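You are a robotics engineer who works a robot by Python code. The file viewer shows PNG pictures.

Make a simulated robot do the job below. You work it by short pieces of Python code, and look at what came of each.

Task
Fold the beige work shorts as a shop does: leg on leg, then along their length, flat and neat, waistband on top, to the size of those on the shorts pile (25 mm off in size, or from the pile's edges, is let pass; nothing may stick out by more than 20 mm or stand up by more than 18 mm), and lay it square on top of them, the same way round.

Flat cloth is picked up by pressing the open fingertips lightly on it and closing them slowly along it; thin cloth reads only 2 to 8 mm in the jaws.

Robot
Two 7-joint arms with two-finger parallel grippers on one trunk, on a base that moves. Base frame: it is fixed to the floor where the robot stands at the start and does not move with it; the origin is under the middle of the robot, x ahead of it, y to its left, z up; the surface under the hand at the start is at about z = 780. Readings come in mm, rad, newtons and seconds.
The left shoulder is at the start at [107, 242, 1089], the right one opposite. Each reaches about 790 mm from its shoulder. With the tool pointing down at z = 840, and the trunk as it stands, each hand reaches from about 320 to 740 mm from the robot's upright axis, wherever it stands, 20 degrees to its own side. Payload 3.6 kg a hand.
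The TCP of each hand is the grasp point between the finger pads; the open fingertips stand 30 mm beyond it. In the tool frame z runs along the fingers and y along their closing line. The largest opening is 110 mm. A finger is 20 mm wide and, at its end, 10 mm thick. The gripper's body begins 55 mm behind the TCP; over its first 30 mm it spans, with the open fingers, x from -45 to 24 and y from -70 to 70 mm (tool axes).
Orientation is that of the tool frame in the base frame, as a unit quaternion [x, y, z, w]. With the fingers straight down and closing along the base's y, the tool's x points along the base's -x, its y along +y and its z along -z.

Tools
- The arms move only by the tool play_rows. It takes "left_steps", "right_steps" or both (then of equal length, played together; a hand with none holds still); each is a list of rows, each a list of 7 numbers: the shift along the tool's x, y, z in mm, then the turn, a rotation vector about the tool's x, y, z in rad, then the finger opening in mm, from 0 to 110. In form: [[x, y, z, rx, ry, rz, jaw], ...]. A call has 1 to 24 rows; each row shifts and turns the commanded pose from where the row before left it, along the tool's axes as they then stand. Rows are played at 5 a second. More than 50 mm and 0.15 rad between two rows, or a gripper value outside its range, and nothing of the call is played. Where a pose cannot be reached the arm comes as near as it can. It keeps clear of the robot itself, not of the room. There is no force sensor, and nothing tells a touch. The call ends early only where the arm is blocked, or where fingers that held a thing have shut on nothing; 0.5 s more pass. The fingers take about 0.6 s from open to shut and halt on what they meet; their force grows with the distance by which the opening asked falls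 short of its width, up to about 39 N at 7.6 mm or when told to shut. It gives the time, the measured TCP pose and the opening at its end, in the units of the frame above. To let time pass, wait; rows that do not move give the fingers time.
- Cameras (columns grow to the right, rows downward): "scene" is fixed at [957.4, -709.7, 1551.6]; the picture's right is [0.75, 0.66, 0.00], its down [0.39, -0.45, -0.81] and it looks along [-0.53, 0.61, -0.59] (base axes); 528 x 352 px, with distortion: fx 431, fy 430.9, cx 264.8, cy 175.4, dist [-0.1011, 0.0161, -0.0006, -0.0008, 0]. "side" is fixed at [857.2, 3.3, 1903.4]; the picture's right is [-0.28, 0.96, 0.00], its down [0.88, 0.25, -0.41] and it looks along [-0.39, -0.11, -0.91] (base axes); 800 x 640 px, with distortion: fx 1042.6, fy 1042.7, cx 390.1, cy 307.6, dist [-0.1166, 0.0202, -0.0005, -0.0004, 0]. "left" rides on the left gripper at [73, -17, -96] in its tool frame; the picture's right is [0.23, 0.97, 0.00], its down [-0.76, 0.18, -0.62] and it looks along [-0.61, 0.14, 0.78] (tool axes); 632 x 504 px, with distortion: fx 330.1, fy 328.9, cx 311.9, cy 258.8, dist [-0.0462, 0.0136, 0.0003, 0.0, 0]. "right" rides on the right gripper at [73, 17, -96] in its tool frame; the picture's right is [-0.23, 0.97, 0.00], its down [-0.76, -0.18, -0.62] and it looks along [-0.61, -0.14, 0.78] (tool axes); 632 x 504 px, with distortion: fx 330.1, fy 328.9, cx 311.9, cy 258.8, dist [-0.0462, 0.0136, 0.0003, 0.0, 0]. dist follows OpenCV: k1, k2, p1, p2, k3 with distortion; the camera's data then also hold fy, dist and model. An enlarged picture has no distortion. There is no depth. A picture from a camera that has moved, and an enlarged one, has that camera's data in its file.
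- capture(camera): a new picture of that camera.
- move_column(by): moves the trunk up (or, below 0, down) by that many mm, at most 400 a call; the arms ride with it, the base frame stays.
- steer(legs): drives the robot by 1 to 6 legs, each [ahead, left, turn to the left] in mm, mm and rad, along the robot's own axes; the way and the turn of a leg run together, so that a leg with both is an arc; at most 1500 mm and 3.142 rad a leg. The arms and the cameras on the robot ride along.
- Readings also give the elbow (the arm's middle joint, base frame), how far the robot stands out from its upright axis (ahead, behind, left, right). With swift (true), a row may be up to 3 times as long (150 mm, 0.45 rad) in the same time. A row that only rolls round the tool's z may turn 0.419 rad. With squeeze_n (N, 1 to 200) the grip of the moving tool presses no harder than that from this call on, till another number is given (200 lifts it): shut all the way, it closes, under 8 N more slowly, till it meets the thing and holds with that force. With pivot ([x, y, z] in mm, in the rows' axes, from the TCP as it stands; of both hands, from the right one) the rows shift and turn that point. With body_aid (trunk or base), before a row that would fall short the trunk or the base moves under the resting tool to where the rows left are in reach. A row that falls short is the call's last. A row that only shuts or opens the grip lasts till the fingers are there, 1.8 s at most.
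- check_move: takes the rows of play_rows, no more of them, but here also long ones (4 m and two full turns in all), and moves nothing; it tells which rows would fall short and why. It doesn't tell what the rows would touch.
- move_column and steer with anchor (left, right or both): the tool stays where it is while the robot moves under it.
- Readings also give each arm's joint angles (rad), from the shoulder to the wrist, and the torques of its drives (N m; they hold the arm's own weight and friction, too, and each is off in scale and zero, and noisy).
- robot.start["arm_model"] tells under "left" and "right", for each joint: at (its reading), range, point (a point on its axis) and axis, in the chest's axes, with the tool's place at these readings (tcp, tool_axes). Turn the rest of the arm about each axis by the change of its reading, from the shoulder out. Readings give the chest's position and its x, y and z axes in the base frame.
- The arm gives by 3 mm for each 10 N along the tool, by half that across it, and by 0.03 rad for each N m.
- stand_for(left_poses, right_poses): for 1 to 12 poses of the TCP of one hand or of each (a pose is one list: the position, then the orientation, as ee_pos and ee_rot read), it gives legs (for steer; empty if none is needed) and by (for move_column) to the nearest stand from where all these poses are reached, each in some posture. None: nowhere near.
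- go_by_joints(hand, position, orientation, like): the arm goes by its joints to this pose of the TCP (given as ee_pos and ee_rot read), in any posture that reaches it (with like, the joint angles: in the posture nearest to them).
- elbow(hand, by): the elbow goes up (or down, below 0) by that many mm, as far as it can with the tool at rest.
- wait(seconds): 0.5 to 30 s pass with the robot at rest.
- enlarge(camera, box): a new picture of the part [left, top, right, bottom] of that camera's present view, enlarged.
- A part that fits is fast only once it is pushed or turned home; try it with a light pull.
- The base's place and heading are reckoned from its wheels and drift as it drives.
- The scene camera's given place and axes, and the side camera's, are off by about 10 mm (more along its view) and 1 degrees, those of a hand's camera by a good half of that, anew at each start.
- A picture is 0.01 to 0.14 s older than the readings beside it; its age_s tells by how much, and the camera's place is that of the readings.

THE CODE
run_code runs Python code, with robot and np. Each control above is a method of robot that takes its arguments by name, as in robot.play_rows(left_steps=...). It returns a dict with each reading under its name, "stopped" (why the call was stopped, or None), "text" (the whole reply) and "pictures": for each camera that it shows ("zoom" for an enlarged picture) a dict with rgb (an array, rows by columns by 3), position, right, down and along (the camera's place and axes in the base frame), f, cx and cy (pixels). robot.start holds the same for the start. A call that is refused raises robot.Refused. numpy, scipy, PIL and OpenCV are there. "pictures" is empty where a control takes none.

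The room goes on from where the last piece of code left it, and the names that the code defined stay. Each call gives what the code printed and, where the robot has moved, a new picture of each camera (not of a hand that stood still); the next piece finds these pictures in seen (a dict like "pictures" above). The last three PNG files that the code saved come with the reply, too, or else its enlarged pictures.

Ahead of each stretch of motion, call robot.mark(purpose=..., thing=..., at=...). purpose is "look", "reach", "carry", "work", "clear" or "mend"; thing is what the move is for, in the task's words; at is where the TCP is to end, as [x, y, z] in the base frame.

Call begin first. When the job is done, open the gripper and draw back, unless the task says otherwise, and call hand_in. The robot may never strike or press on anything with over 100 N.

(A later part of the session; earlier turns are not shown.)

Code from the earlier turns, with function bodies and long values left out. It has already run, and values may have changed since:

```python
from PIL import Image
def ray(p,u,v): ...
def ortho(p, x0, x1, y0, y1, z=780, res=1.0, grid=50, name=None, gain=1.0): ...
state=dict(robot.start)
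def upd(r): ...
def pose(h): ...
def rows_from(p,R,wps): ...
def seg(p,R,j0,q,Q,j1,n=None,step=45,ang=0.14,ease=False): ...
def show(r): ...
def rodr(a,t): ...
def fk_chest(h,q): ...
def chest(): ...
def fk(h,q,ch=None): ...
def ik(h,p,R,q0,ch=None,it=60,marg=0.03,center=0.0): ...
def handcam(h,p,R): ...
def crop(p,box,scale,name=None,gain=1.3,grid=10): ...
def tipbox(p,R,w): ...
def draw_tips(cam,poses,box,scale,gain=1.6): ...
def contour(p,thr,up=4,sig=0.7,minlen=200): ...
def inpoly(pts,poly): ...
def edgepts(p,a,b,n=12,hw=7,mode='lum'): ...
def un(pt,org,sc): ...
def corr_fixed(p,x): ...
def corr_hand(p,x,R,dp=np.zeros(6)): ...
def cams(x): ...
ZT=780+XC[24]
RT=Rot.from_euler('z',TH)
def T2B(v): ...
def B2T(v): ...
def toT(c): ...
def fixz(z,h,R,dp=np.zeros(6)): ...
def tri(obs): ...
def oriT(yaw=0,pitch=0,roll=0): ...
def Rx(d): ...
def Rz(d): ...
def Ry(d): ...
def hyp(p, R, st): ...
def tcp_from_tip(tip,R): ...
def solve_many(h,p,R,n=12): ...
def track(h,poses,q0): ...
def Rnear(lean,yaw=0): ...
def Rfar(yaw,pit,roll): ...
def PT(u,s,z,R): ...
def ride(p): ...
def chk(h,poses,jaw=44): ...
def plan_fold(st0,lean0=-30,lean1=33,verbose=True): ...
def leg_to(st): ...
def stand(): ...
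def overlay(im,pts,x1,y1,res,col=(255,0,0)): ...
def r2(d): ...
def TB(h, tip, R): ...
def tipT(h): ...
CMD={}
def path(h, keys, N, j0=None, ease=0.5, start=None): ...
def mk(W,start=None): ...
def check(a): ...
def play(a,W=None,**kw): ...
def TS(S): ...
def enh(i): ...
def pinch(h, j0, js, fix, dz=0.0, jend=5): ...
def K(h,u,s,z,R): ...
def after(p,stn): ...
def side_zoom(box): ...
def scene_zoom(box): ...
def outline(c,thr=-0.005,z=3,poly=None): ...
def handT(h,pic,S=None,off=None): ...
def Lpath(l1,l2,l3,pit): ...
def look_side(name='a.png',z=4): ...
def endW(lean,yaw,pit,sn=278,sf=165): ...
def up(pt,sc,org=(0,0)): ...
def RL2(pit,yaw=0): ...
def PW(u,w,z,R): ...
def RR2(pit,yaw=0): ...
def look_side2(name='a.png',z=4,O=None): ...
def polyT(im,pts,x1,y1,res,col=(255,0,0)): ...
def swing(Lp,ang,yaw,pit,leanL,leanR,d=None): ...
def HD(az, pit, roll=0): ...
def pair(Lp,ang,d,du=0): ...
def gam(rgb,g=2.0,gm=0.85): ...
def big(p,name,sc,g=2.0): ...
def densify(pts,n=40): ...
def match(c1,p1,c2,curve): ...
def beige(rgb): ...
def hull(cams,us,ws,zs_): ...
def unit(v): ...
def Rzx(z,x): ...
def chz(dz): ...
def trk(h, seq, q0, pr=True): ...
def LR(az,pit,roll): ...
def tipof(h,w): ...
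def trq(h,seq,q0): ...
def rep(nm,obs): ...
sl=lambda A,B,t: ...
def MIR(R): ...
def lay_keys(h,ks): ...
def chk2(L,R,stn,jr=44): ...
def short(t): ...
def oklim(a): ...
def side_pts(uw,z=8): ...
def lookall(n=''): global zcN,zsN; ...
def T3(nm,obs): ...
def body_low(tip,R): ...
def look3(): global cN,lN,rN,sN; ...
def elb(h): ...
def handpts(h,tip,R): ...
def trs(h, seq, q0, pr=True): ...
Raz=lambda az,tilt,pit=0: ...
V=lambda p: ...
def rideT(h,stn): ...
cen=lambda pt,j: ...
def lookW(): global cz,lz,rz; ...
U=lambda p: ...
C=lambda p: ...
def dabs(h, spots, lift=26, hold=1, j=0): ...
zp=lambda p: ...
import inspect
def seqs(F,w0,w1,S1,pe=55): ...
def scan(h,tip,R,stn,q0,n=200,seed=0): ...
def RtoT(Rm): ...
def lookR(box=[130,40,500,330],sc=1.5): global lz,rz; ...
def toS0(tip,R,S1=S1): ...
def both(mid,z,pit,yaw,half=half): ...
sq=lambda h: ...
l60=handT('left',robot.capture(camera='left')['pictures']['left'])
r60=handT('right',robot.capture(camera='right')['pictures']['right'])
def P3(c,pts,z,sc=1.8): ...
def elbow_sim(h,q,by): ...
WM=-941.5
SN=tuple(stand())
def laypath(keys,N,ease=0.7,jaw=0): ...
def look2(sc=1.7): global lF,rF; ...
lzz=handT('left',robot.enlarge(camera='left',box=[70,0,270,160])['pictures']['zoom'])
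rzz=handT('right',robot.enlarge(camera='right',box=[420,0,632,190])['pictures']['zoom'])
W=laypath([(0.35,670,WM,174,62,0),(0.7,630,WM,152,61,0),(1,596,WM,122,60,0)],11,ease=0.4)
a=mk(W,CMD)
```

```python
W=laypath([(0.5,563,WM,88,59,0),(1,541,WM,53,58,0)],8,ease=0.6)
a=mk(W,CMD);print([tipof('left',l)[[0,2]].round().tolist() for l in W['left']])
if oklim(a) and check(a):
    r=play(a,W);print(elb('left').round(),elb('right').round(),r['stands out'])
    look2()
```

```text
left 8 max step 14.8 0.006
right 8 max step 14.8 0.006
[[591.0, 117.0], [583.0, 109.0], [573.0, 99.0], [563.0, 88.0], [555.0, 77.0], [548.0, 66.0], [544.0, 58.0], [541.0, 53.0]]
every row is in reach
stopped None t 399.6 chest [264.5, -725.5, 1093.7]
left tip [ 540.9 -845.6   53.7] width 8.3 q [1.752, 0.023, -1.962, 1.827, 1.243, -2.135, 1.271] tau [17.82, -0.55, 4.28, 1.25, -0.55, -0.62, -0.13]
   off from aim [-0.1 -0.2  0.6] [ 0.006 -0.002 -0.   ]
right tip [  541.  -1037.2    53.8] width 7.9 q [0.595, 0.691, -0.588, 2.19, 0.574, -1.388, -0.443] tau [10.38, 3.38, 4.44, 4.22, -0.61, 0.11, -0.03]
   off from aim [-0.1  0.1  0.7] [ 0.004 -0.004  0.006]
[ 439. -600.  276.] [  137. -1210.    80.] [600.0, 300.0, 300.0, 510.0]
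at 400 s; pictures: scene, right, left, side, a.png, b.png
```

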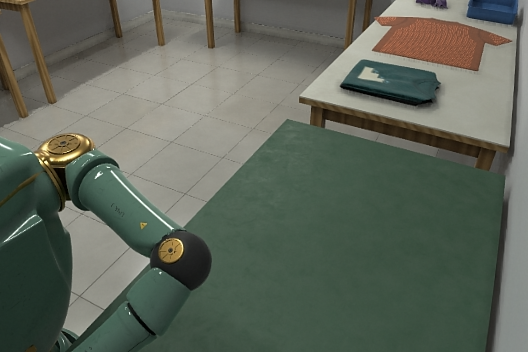

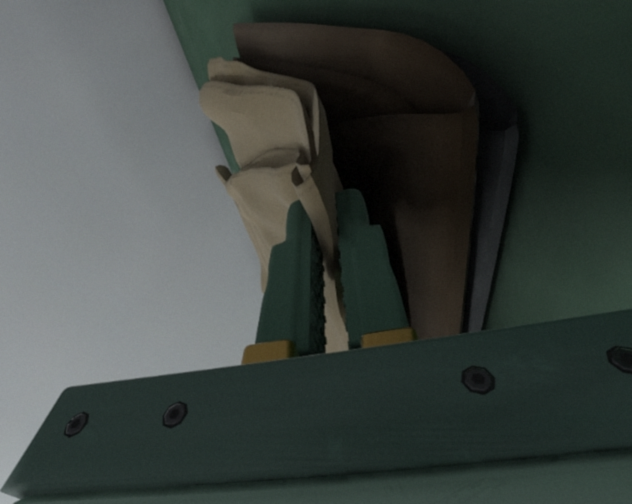

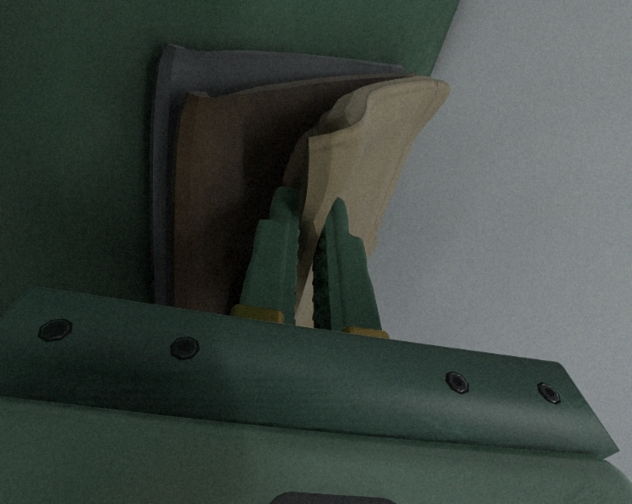

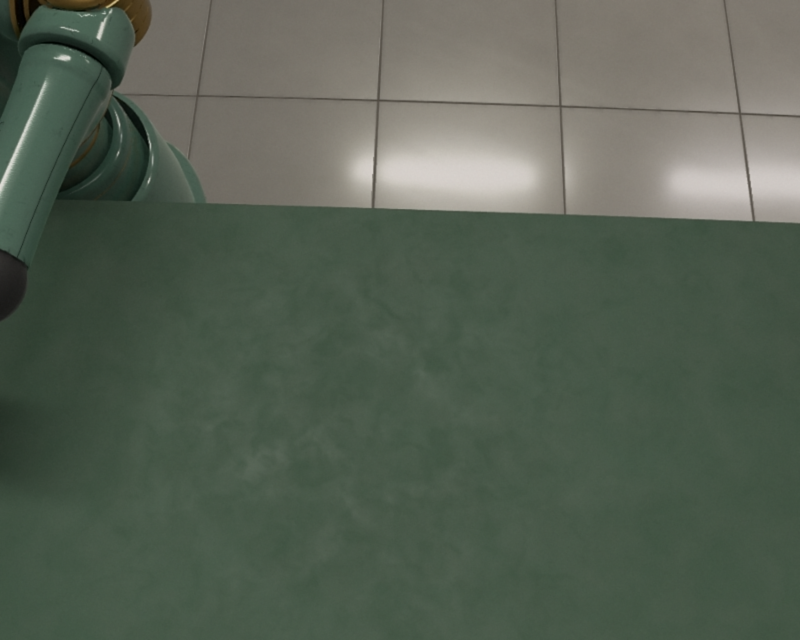

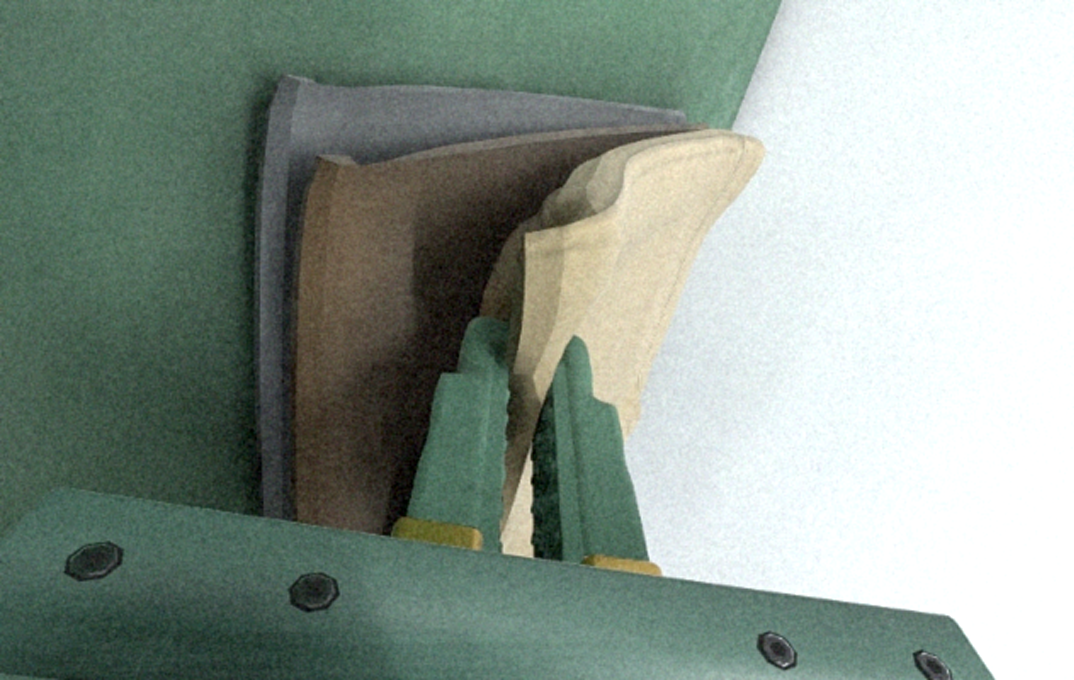

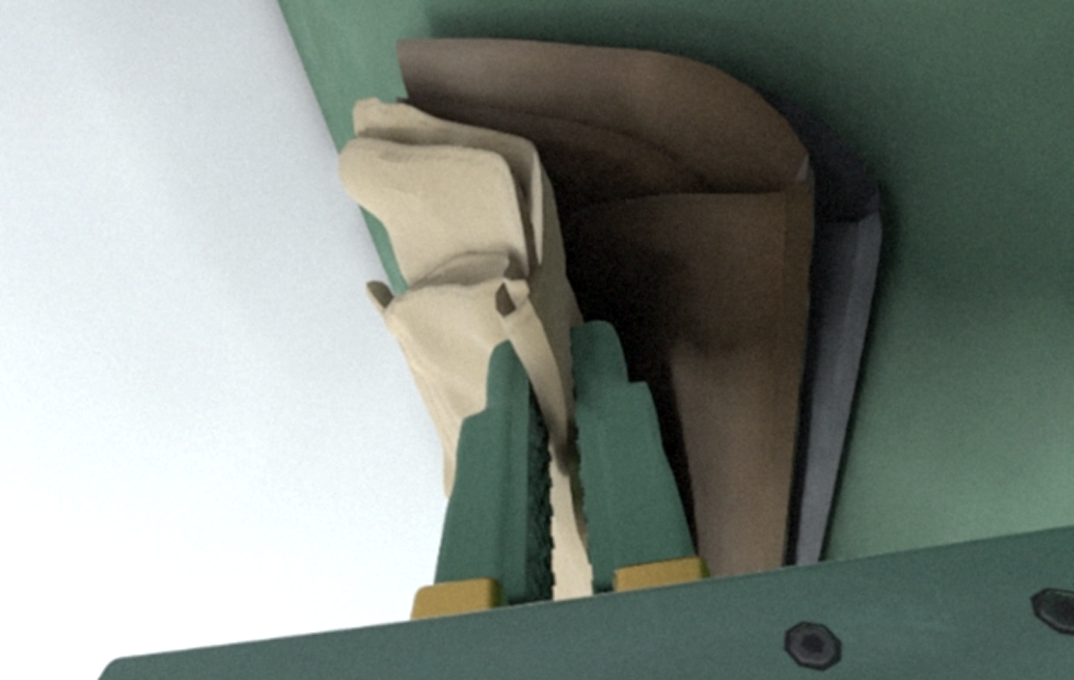

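```python
l61,r61=lF,rF
for z in(24,28,32): print(z,'brown near L',P3(lF,[(317,157),(301,230),(297,520)],z,1.7).tolist(),'R',P3(rF,[(812,180),(800,370),(786,565)],z,1.7).tolist())
for z in(8,12): print(z,'grey near L',P3(lF,[(283,77),(258,200),(263,515)],z,1.7).tolist(),'R',P3(rF,[(880,215),(822,558)],z,1.7).tolist())
for z in(40,50,60): print(z,'waist L',P3(lF,[(765,148),(720,130),(700,260),(638,425)],z,1.7).tolist(),'R',P3(rF,[(368,285),(385,310),(445,495),(340,160),(360,102)],z,1.7).tolist())
T3('waist left corner',[(lF,up((765,148),1.7)),(rF,up((447,497),1.7))])
T3('waist right corner',[(lF,up((638,425),1.7)),(rF,up((385,310),1.7))])
lzz=handT('left',robot.enlarge(camera='left',box=[270,50,470,280])['pictures']['zoom']);big(lzz,'a.png',1.6,2.0)
rzz=handT('right',robot.enlarge(camera='right',box=[170,30,370,310])['pictures']['zoom']);big(rzz,'b.png',1.6,2.0)
```

```text
24 brown near L [[499.0, -802.0, 24.0], [495.0, -814.0, 24.0], [492.0, -890.0, 24.0]] R [[495.0, -1076.0, 24.0], [495.0, -1039.0, 24.0], [495.0, -976.0, 24.0]]
28 brown near L [[495.0, -800.0, 28.0], [492.0, -812.0, 28.0], [489.0, -884.0, 28.0]] R [[492.0, -1078.0, 28.0], [492.0, -1043.0, 28.0], [492.0, -983.0, 28.0]]
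32 brown near L [[492.0, -799.0, 32.0], [488.0, -810.0, 32.0], [486.0, -878.0, 32.0]] R [[489.0, -1080.0, 32.0], [490.0, -1046.0, 32.0], [489.0, -989.0, 32.0]]
8 grey near L [[505.0, -793.0, 8.0], [498.0, -814.0, 8.0], [493.0, -901.0, 8.0]] R [[493.0, -1065.0, 8.0], [496.0, -965.0, 8.0]]
12 grey near L [[502.0, -792.0, 12.0], [495.0, -813.0, 12.0], [491.0, -896.0, 12.0]] R [[491.0, -1067.0, 12.0], [493.0, -971.0, 12.0]]
40 waist L [[825.0, -808.0, 40.0], [700.0, -796.0, 40.0], [773.0, -870.0, 40.0], [805.0, -1015.0, 40.0]] R [[828.0, -982.0, 40.0], [805.0, -969.0, 40.0], [925.0, -701.0, 40.0], [754.0, -1070.0, 40.0], [679.0, -1095.0, 40.0]]
50 waist L [[765.0, -803.0, 50.0], [659.0, -793.0, 50.0], [721.0, -855.0, 50.0], [748.0, -979.0, 50.0]] R [[769.0, -1001.0, 50.0], [750.0, -990.0, 50.0], [851.0, -762.0, 50.0], [706.0, -1076.0, 50.0], [642.0, -1097.0, 50.0]]
60 waist L [[705.0, -797.0, 60.0], [618.0, -789.0, 60.0], [669.0, -841.0, 60.0], [691.0, -942.0, 60.0]] R [[710.0, -1020.0, 60.0], [694.0, -1011.0, 60.0], [778.0, -823.0, 60.0], [658.0, -1082.0, 60.0], [606.0, -1099.0, 60.0]]
waist left corner [ 795. -805.   51.] [6.2, 4.1]
waist right corner [ 760. -986.   48.] [0.1, 0.1]
at 400 s; pictures: a.png, b.png
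```

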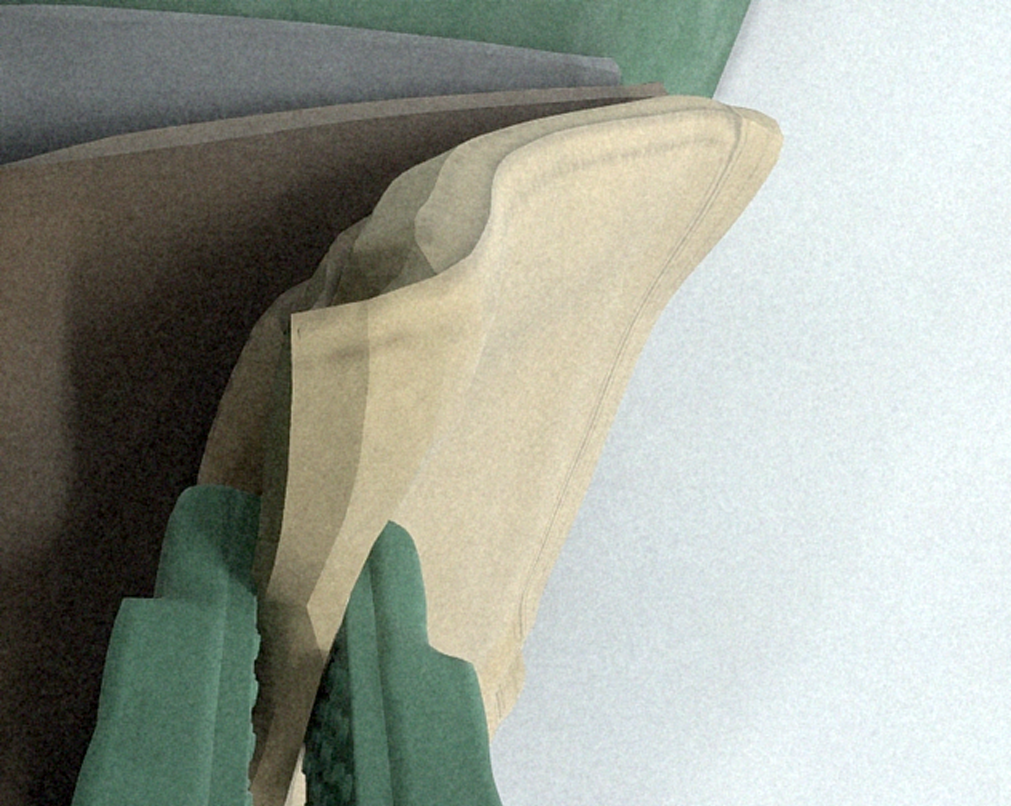

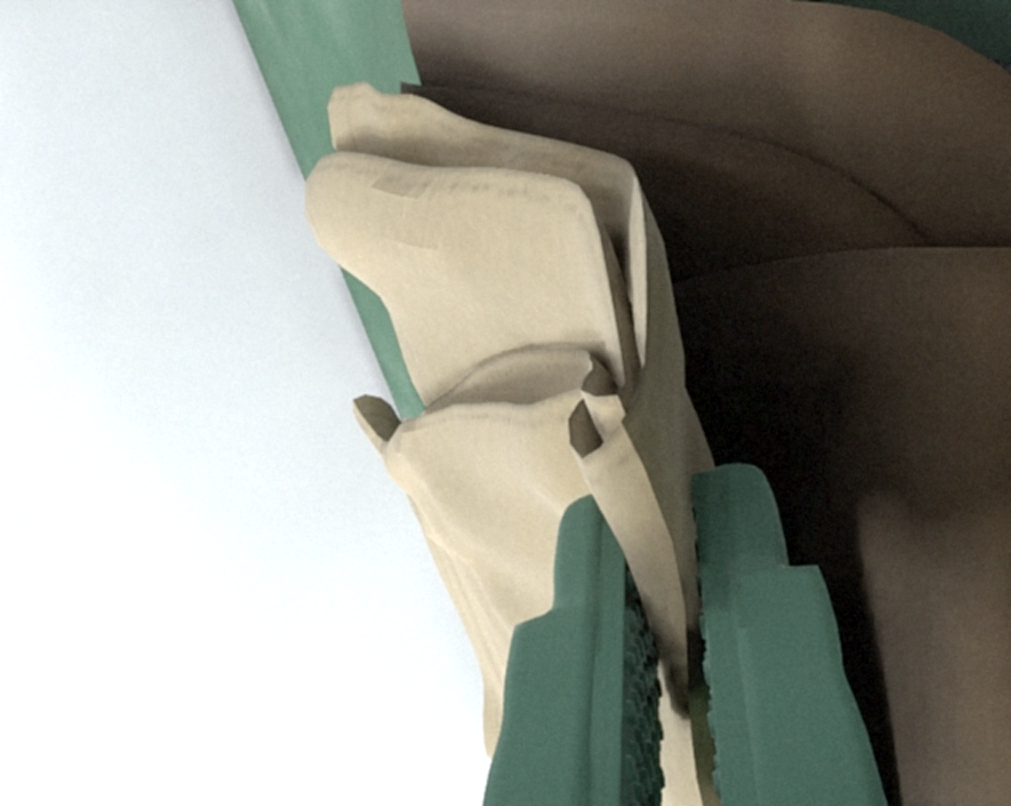

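```python
W=laypath([(1,530,WM,45,58,0)],3,ease=0.5)
for h in W: W[h]=W[h]+[W[h][-1]]
a=mk(W,CMD)
ok=oklim(a) and check(a)
if ok:
    r=play(a,W)
    JR=24;W={}
    for h,fix in(('left',-1),('right',1)):
        p,R=CMD[h];sh=lambda j:R.apply([0,fix*(8-j)/2,0])
        rows=[(p+sh(14),R,14),(p+sh(JR),R,JR),(p+sh(JR),R,JR)]
        t0=tipof(h,rows[-1]);F=RL2 if h=='left' else RR2;dw=0 if h=='left' else 12
        ks=[(0.22,*TB(h,t0+[-26,0,0],F(56)),JR),(0.45,*TB(h,t0+[-52,0,5],F(49)),JR),(0.7,*TB(h,(480,t0[1]+dw*0.5,105),F(37)),JR),(1,*TB(h,(500,t0[1]+dw,165),F(27)),JR)]
        W[h]=rows+path(h,ks,14,j0=JR,ease=0.4,start=rows[-1][:2])
    a=mk(W,CMD);print([tipof('left',l)[[0,2]].round().tolist() for l in W['left']])
    for h in W: _=trs(h,[(str(i),tipof(h,W[h][i]),RT.inv()*W[h][i][1],SN) for i in(6,9,12,16)],state[h+'_joint angles'])
    if oklim(a) and check(a):
        robot.mark(purpose='clear',thing='beige work shorts',at=[float(x) for x in W['left'][-1][0]])
        r=play(a,W);print(elb('left').round(),elb('right').round(),r['stands out'])
    look2()
```

```text
left 4 max step 5.7 0.0
right 4 max step 5.7 0.0
every row is in reach
stopped None t 400.8 chest [264.6, -725.4, 1093.6]
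left tip [ 530.1 -845.5   45.6] width 8.3 q [1.733, 0.01, -1.976, 1.841, 1.255, -2.173, 1.321] tau [17.74, -1.28, 4.61, 1.57, -0.4, -0.63, -0.17]
   off from aim [ 0.  -0.   0.5] [ 0.006 -0.002 -0.   ]
right tip [  530.  -1036.9    45.8] width 8.1 q [0.552, 0.709, -0.588, 2.217, 0.539, -1.368, -0.429] tau [9.34, 3.54, 4.76, 4.4, -0.46, 0.13, -0.07]
   off from aim [-0.   0.4  0.7] [ 0.005 -0.004  0.004]
left 17 max step 20.6 0.076
right 17 max step 20.8 0.076
[[532.0, 48.0], [534.0, 52.0], [534.0, 52.0], [529.0, 52.0], [522.0, 52.0], [514.0, 52.0], [505.0, 51.0], [495.0, 51.0], [485.0, 54.0], [479.0, 63.0], [478.0, 80.0], [479.0, 99.0], [482.0, 117.0], [487.0, 132.0], [492.0, 145.0], [496.0, 156.0], [500.0, 165.0]]
6       [ 1.74  0.   -1.94  1.9   1.36 -2.25  1.39] worst 0 elbow [ 437. -606.  271.] wrist [ 323. -854.  175.]
9       [ 1.8   0.01 -1.86  1.96  1.53 -2.2   1.36] worst 0 elbow [ 439. -603.  292.] wrist [ 318. -854.  213.]
12      [ 1.93  0.09 -1.7   1.93  1.77 -2.06  1.12] worst 0 elbow [ 442. -581.  337.] wrist [ 356. -854.  296.]
16      [ 2.02  0.13 -1.6   1.79  1.97 -2.    0.9 ] worst 0 elbow [ 440. -568.  369.] wrist [ 399. -854.  360.]
6       [ 0.53  0.74 -0.56  2.31  0.63 -1.49 -0.38] worst 0 elbow [  118. -1221.    83.] wrist [  326. -1043.   178.]
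9       [ 0.61  0.76 -0.54  2.38  0.95 -1.79 -0.27] worst 0 elbow [  136. -1227.    94.] wrist [  322. -1042.   216.]
12      [ 1.02  0.75 -0.66  2.3   1.56 -2.21  0.05] worst 0 elbow [  211. -1235.   150.] wrist [  359. -1035.   299.]
16      [ 1.43  0.77 -0.9   2.11  1.9  -2.24  0.16] worst 0 elbow [  255. -1243.   232.] wrist [  402. -1031.   363.]
every row is in reach
stopped None t 404.7 chest [263.8, -725.5, 1095.1]
left tip [ 499.6 -846.   165.8] width 24.1 q [1.925, 0.129, -1.513, 1.794, 1.974, -2.142, 0.949] tau [20.32, 1.75, 5.06, 0.63, -0.28, -0.35, 0.0]
   off from aim [-0.4 -0.5  0.8] [-0.001 -0.001 -0.   ]
right tip [  499.3 -1025.    166.3] width 24.1 q [1.312, 0.689, -0.747, 2.108, 1.958, -2.433, 0.23] tau [13.39, 1.68, 5.88, 1.05, -0.34, -0.08, -0.12]
   off from aim [-0.7  0.4  1.4] [0.004 0.003 0.002]
[ 443. -569.  344.] [  260. -1226.   205.] [570.0, 300.0, 310.0, 500.0]
at 405 s; pictures: scene, right, left, side, a.png, b.png
```

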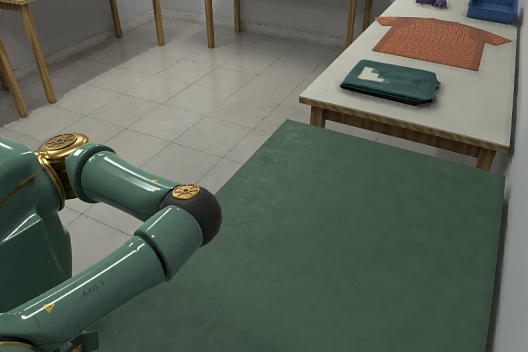

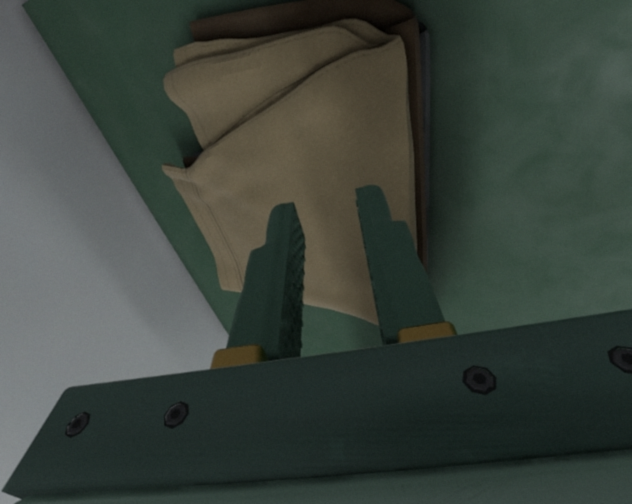

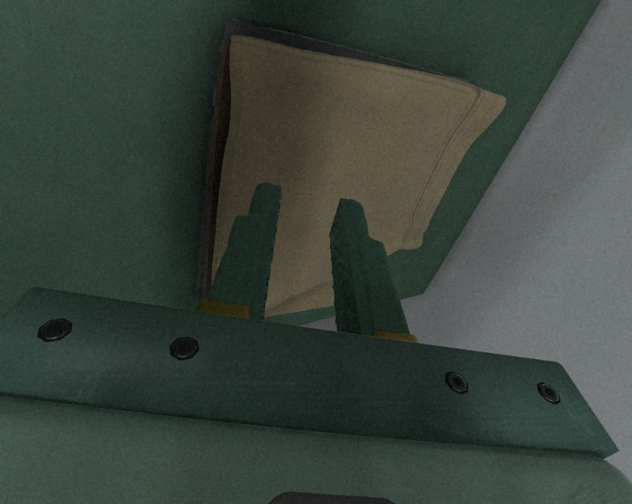

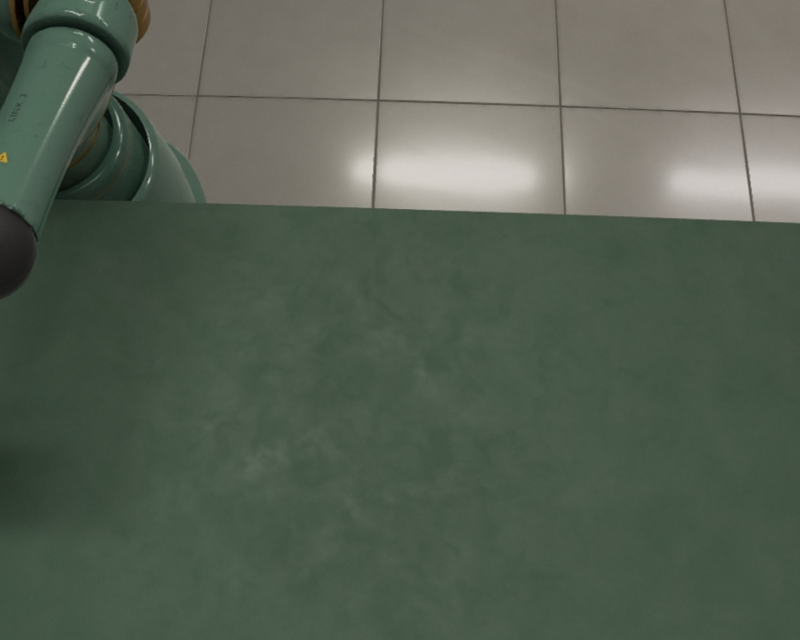

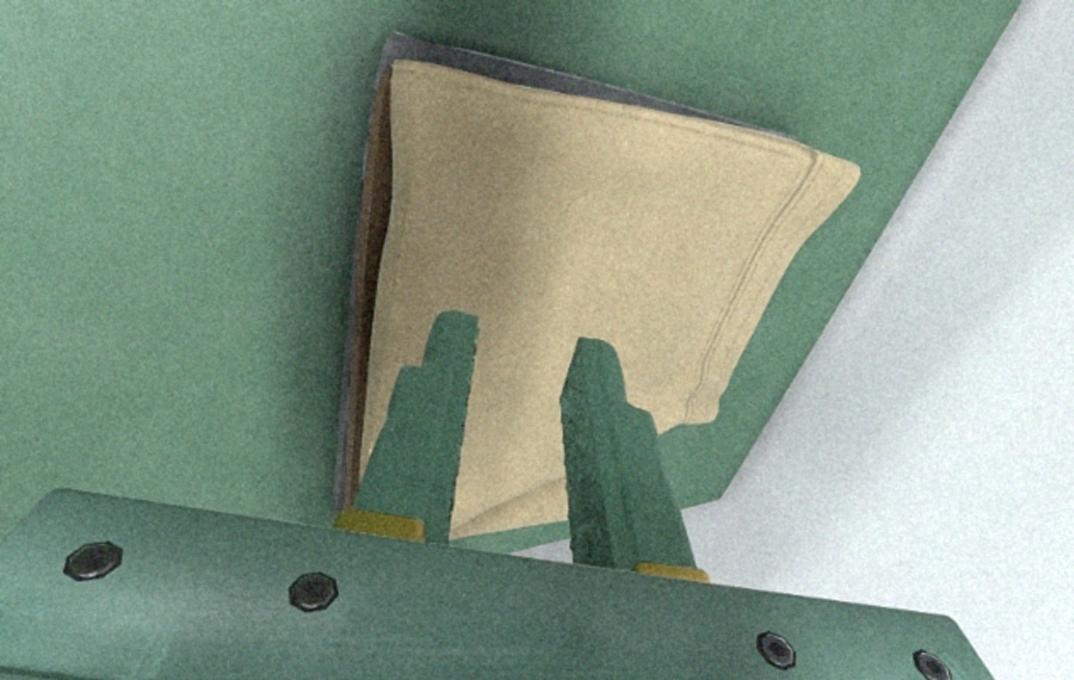

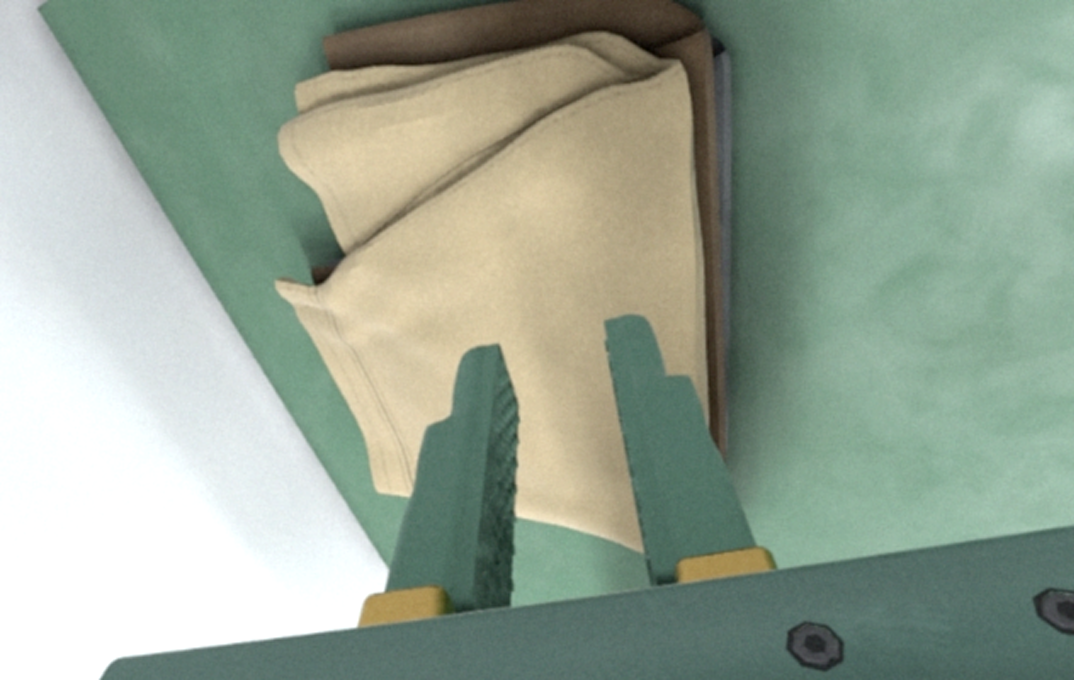

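```python
l62,r62=lF,rF
l62z=handT('left',robot.enlarge(camera='left',box=[170,0,530,330])['pictures']['zoom']);big(l62z,'a.png',1.9,2.0)
r62z=handT('right',robot.enlarge(camera='right',box=[140,0,450,340])['pictures']['zoom']);big(r62z,'b.png',1.9,2.0)
o1=ortho(l62z,470,810,-1130,-770,z=ZT+45,res=0.6,gain=2.0,grid=25);o2=ortho(r62z,470,810,-1130,-770,z=ZT+45,res=0.6,gain=2.0,grid=25)
Image.fromarray(np.concatenate([o1,o2],1)).save('c.png')
print(np.round(l62['position']-[0,0,ZT]),np.round(r62['position']-[0,0,ZT]))
```

```text
[ 429. -772.  270.] [  436. -1097.   268.]
at 405 s; pictures: a.png, b.png, c.png
```

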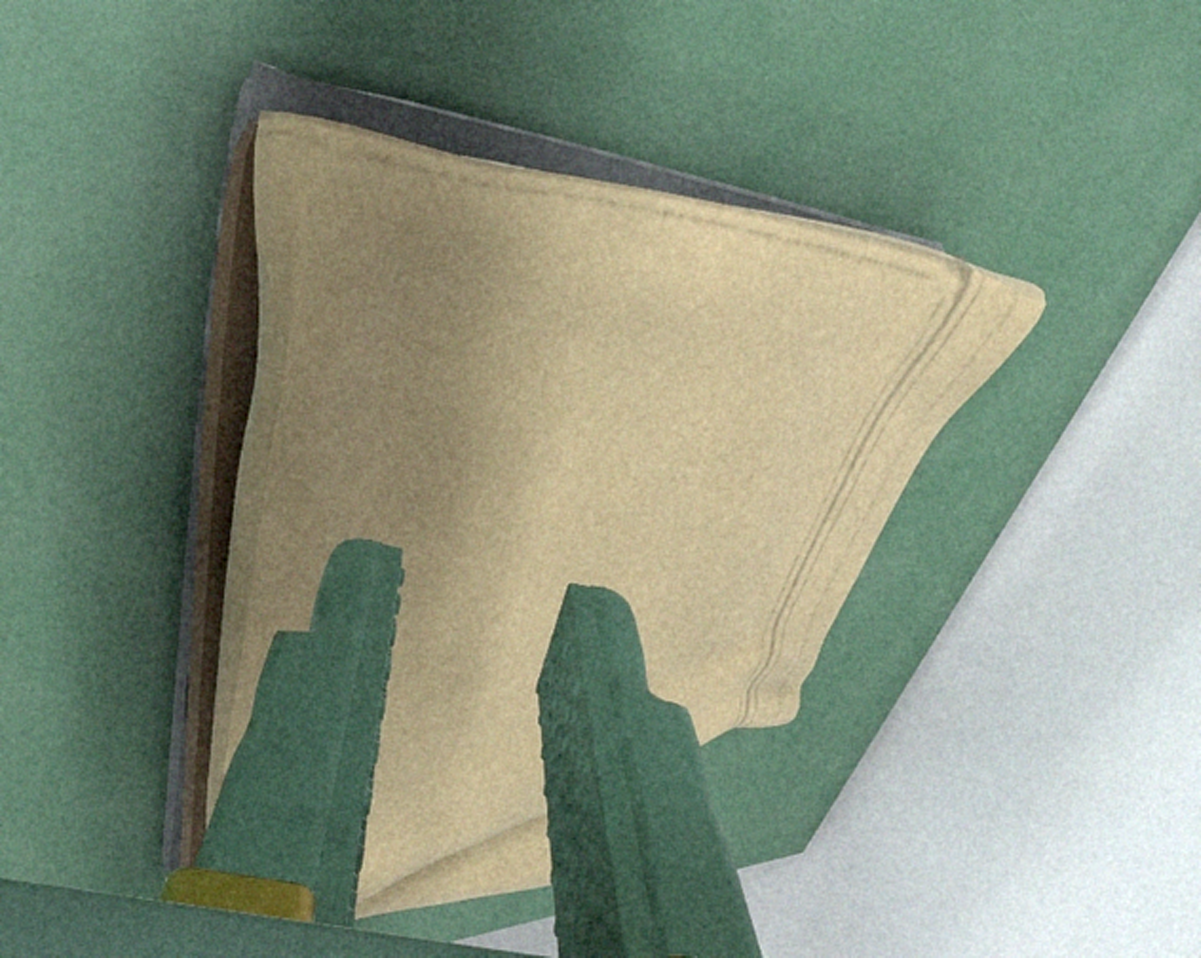

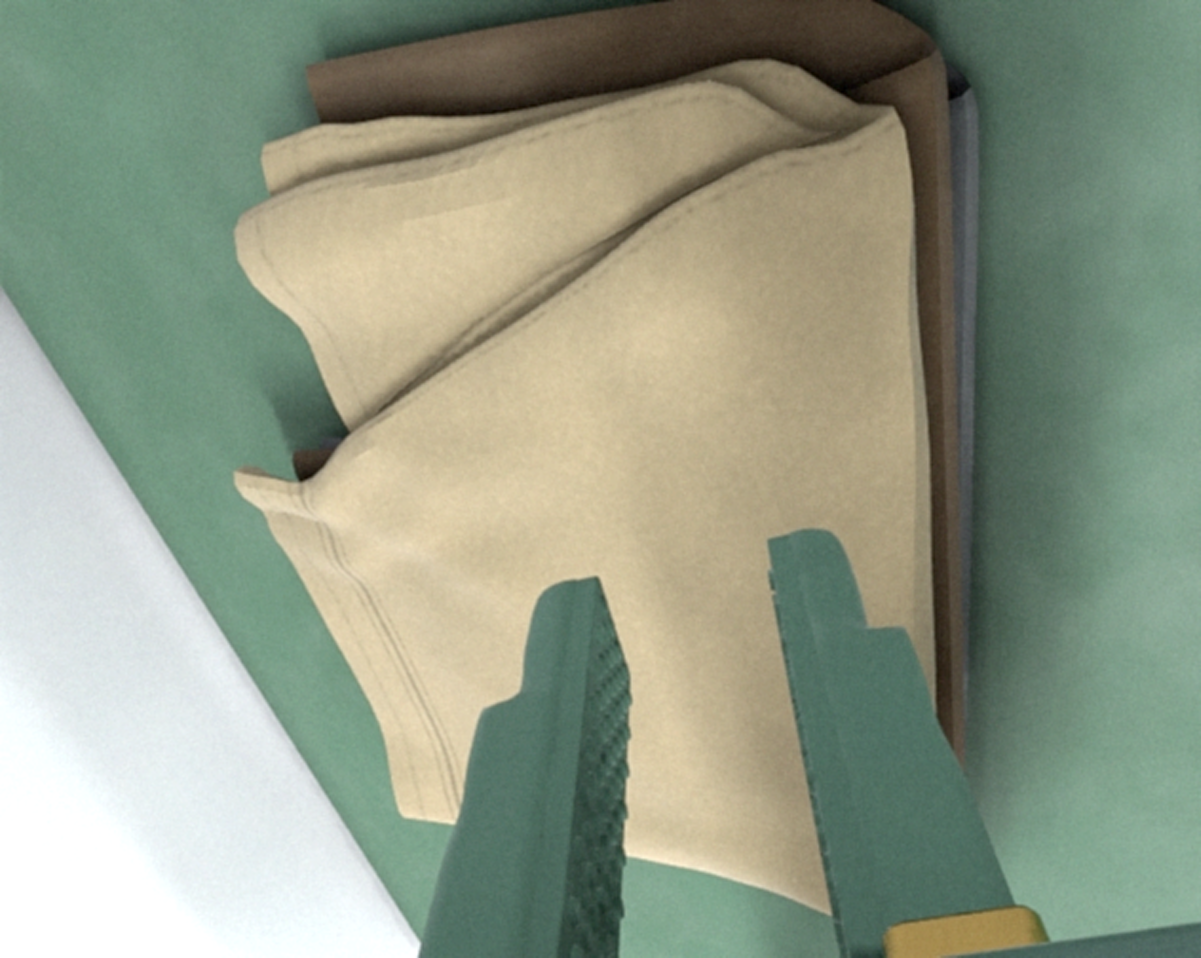

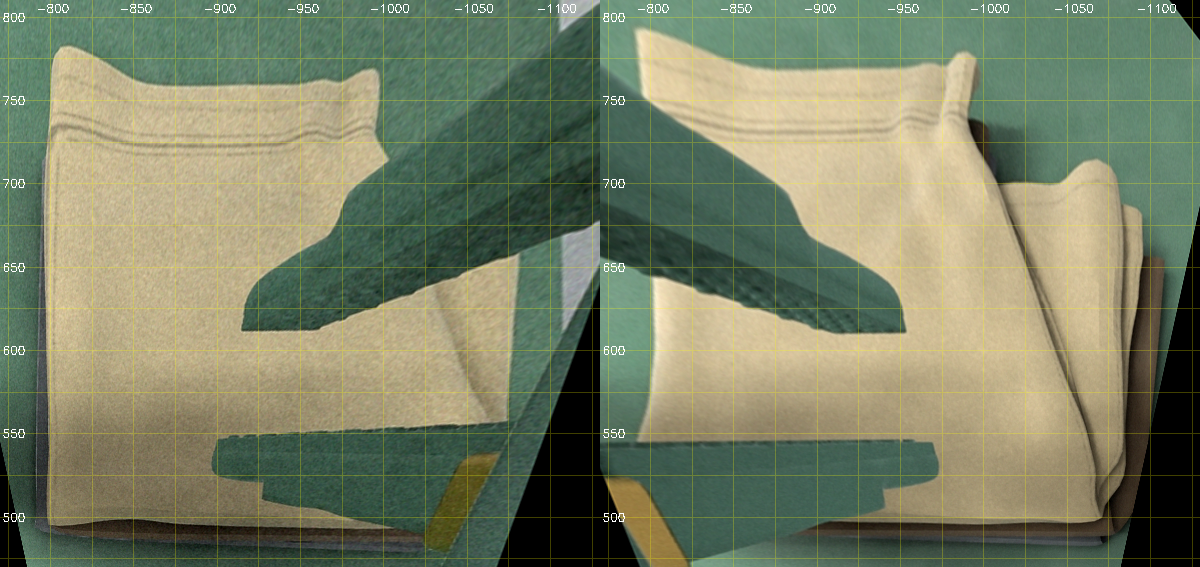

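```python
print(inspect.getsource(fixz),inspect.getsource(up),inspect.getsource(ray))
U=lambda p:up(p,1.9)
T3('table corner',[(l62z,U((805,851))),(r62,up((42,8),1.7))])
T3('band right corner',[(l62z,U((796,719))),(r62z,U((236,473)))])
T3('band seam end',[(l62z,U((743,727))),(r62z,U((303,482)))])
T3('waist left corner',[(l62z,U((1044,297))),(r62z,U((402,817)))])
print('far edge L',P3(l62z,[(805,851),(1000,540),(1199,222)],0,1.9).tolist(),'R',P3(r62z,[(3,290),(200,600),(418,945)],0,1.9).tolist(),P3(r62,[(42,8)],0,1.7).tolist())
# the pile's corners from two places of the same camera
T3('grey near-left',[(l61,up((288,75),1.7)),(l62z,U((256,62)))])
T3('grey far-left',[(l61,up((684,112),1.7)),(l62z,U((942,243)))])
T3('brown hem corner',[(r61,up((398,41),1.7)),(r62z,U((308,66)))])
T3('brown near-right',[(r61,up((808,153),1.7)),(r62z,U((935,42)))])
T3('grey near-right',[(r61,up((879,213),1.7)),(r62z,U((970,88)))])
T3('brown waist right',[(l60,(35,211)),(r62z,U((295,452)))])
T3('brown waist left',[(r60,(576,289)),(l61,up((703,125),1.7))])
a1=handT('left',robot.enlarge(camera='left',box=[195,15,295,115])['pictures']['zoom']);big(a1,'a.png',1.4,2.2)
a2=handT('left',robot.enlarge(camera='left',box=[410,60,520,170])['pictures']['zoom']);big(a2,'b.png',1.4,2.2)
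a3=handT('right',robot.enlarge(camera='right',box=[150,25,290,200])['pictures']['zoom']);big(a3,'c.png',1.6,2.0)
```

```text
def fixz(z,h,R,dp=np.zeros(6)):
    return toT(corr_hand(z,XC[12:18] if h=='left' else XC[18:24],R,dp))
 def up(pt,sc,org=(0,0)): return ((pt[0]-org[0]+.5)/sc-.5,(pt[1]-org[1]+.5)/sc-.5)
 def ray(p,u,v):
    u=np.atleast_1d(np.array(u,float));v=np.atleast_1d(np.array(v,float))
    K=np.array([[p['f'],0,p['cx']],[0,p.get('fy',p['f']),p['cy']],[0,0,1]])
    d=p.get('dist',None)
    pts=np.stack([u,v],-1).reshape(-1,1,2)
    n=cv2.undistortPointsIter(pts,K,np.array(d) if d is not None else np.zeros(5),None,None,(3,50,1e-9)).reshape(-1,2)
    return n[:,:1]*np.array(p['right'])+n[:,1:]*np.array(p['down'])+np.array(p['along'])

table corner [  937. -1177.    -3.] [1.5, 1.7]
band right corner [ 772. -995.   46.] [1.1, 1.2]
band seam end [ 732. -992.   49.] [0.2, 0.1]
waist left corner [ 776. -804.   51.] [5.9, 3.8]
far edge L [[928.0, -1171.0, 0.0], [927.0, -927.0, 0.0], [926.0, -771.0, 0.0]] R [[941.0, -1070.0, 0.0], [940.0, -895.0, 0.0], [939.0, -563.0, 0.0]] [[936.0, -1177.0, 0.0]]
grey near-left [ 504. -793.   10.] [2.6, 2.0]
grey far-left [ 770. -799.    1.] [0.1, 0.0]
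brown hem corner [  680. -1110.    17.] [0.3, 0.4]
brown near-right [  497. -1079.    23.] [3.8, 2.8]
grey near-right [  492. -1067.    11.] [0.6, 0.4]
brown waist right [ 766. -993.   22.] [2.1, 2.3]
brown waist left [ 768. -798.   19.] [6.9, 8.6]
at 405 s; pictures: a.png, b.png, c.png
```

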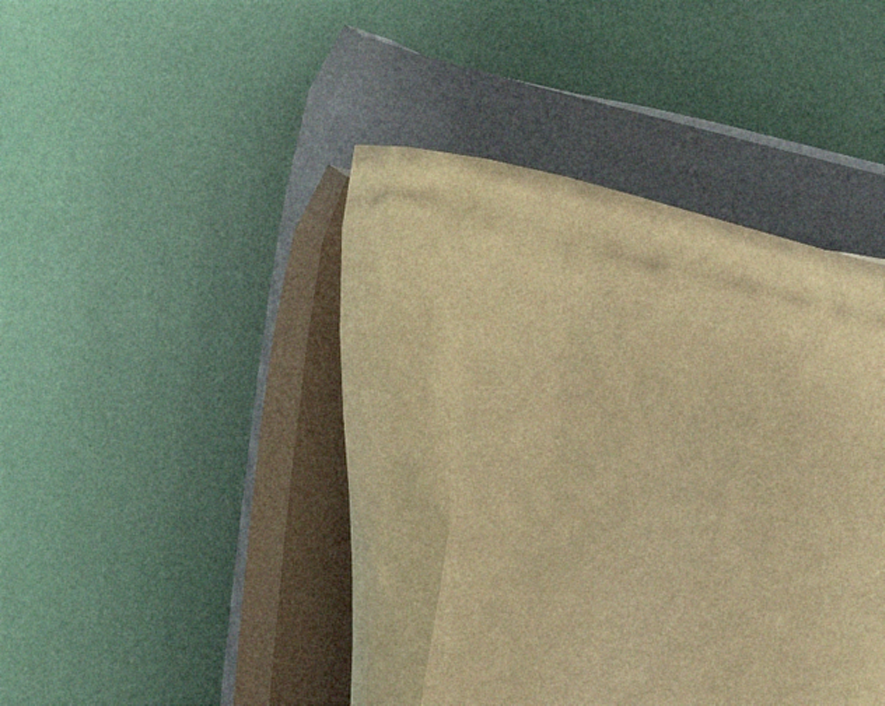

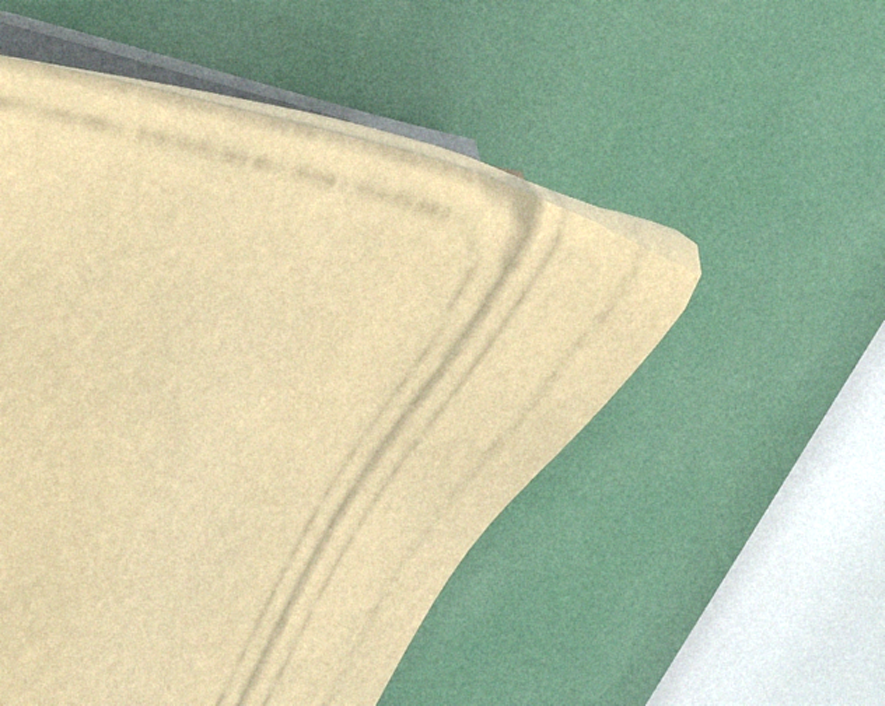

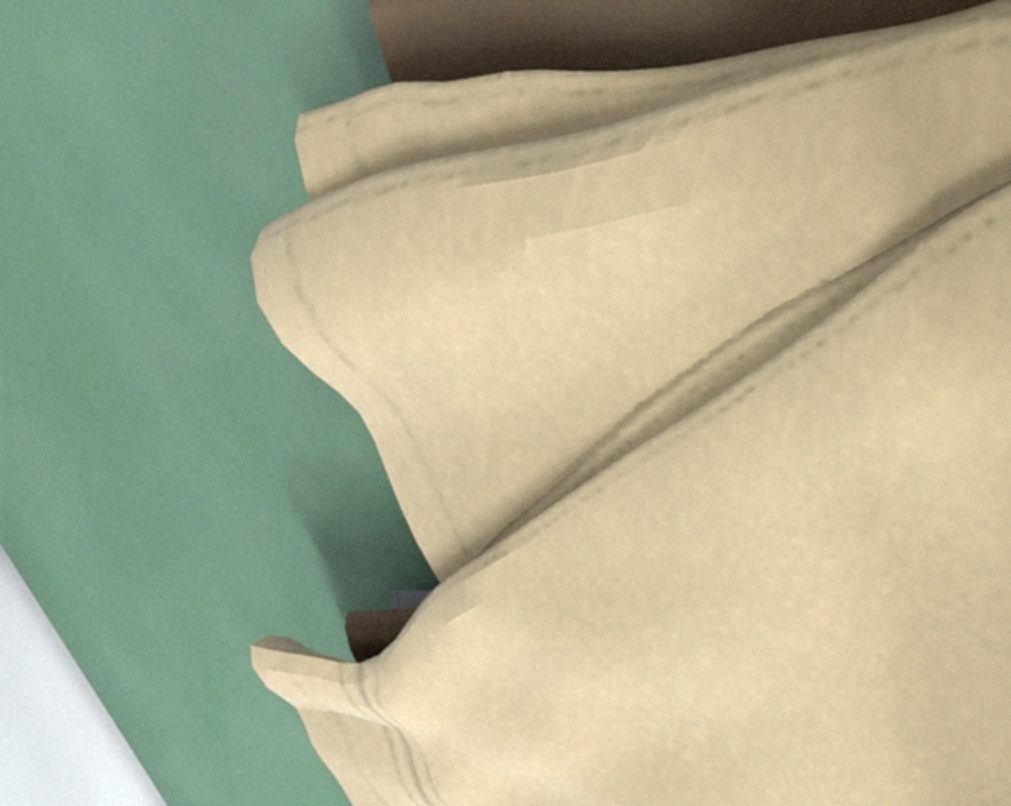

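```python
robot.mark(purpose='look',thing='beige work shorts',at=[float(x) for x in CMD['left'][0]])
W={h:[(*CMD[h],100)] for h in('left','right')};a=mk(W,CMD);r=play(a,W)
l63=handT('left',robot.capture(camera='left')['pictures']['left']);r63=handT('right',robot.capture(camera='right')['pictures']['right'])
l63z=handT('left',robot.enlarge(camera='left',box=[170,0,530,330])['pictures']['zoom']);big(l63z,'a.png',1.9,2.0)
r63z=handT('right',robot.enlarge(camera='right',box=[140,0,450,360])['pictures']['zoom']);big(r63z,'b.png',1.9,2.0)
o1=ortho(l63z,470,810,-1130,-770,z=ZT+40,res=0.6,gain=2.0,grid=25);o2=ortho(r63z,470,810,-1130,-770,z=ZT+40,res=0.6,gain=2.0,grid=25)
Image.fromarray(np.concatenate([o1,o2],1)).save('c.png')
```

```text
left 1 max step 0.0 0.0
right 1 max step 0.0 0.0
stopped None t 405.4 chest [263.8, -725.5, 1095.2]
left tip [ 499.5 -846.   165.9] width 100.3 q [1.927, 0.129, -1.513, 1.794, 1.974, -2.14, 0.949] tau [19.1, 0.02, 4.66, 0.56, -0.34, -0.31, -0.1]
   off from aim [-0.5 -0.5  0.9] [0.    0.001 0.   ]
right tip [  499.2 -1024.9   166.1] width 100.1 q [1.312, 0.689, -0.747, 2.108, 1.958, -2.433, 0.23] tau [13.6, 2.31, 5.73, 0.83, -0.32, -0.19, -0.09]
   off from aim [-0.8  0.4  1.2] [0.003 0.002 0.004]
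at 405 s; pictures: scene, right, left, side, a.png, b.png, c.png
```

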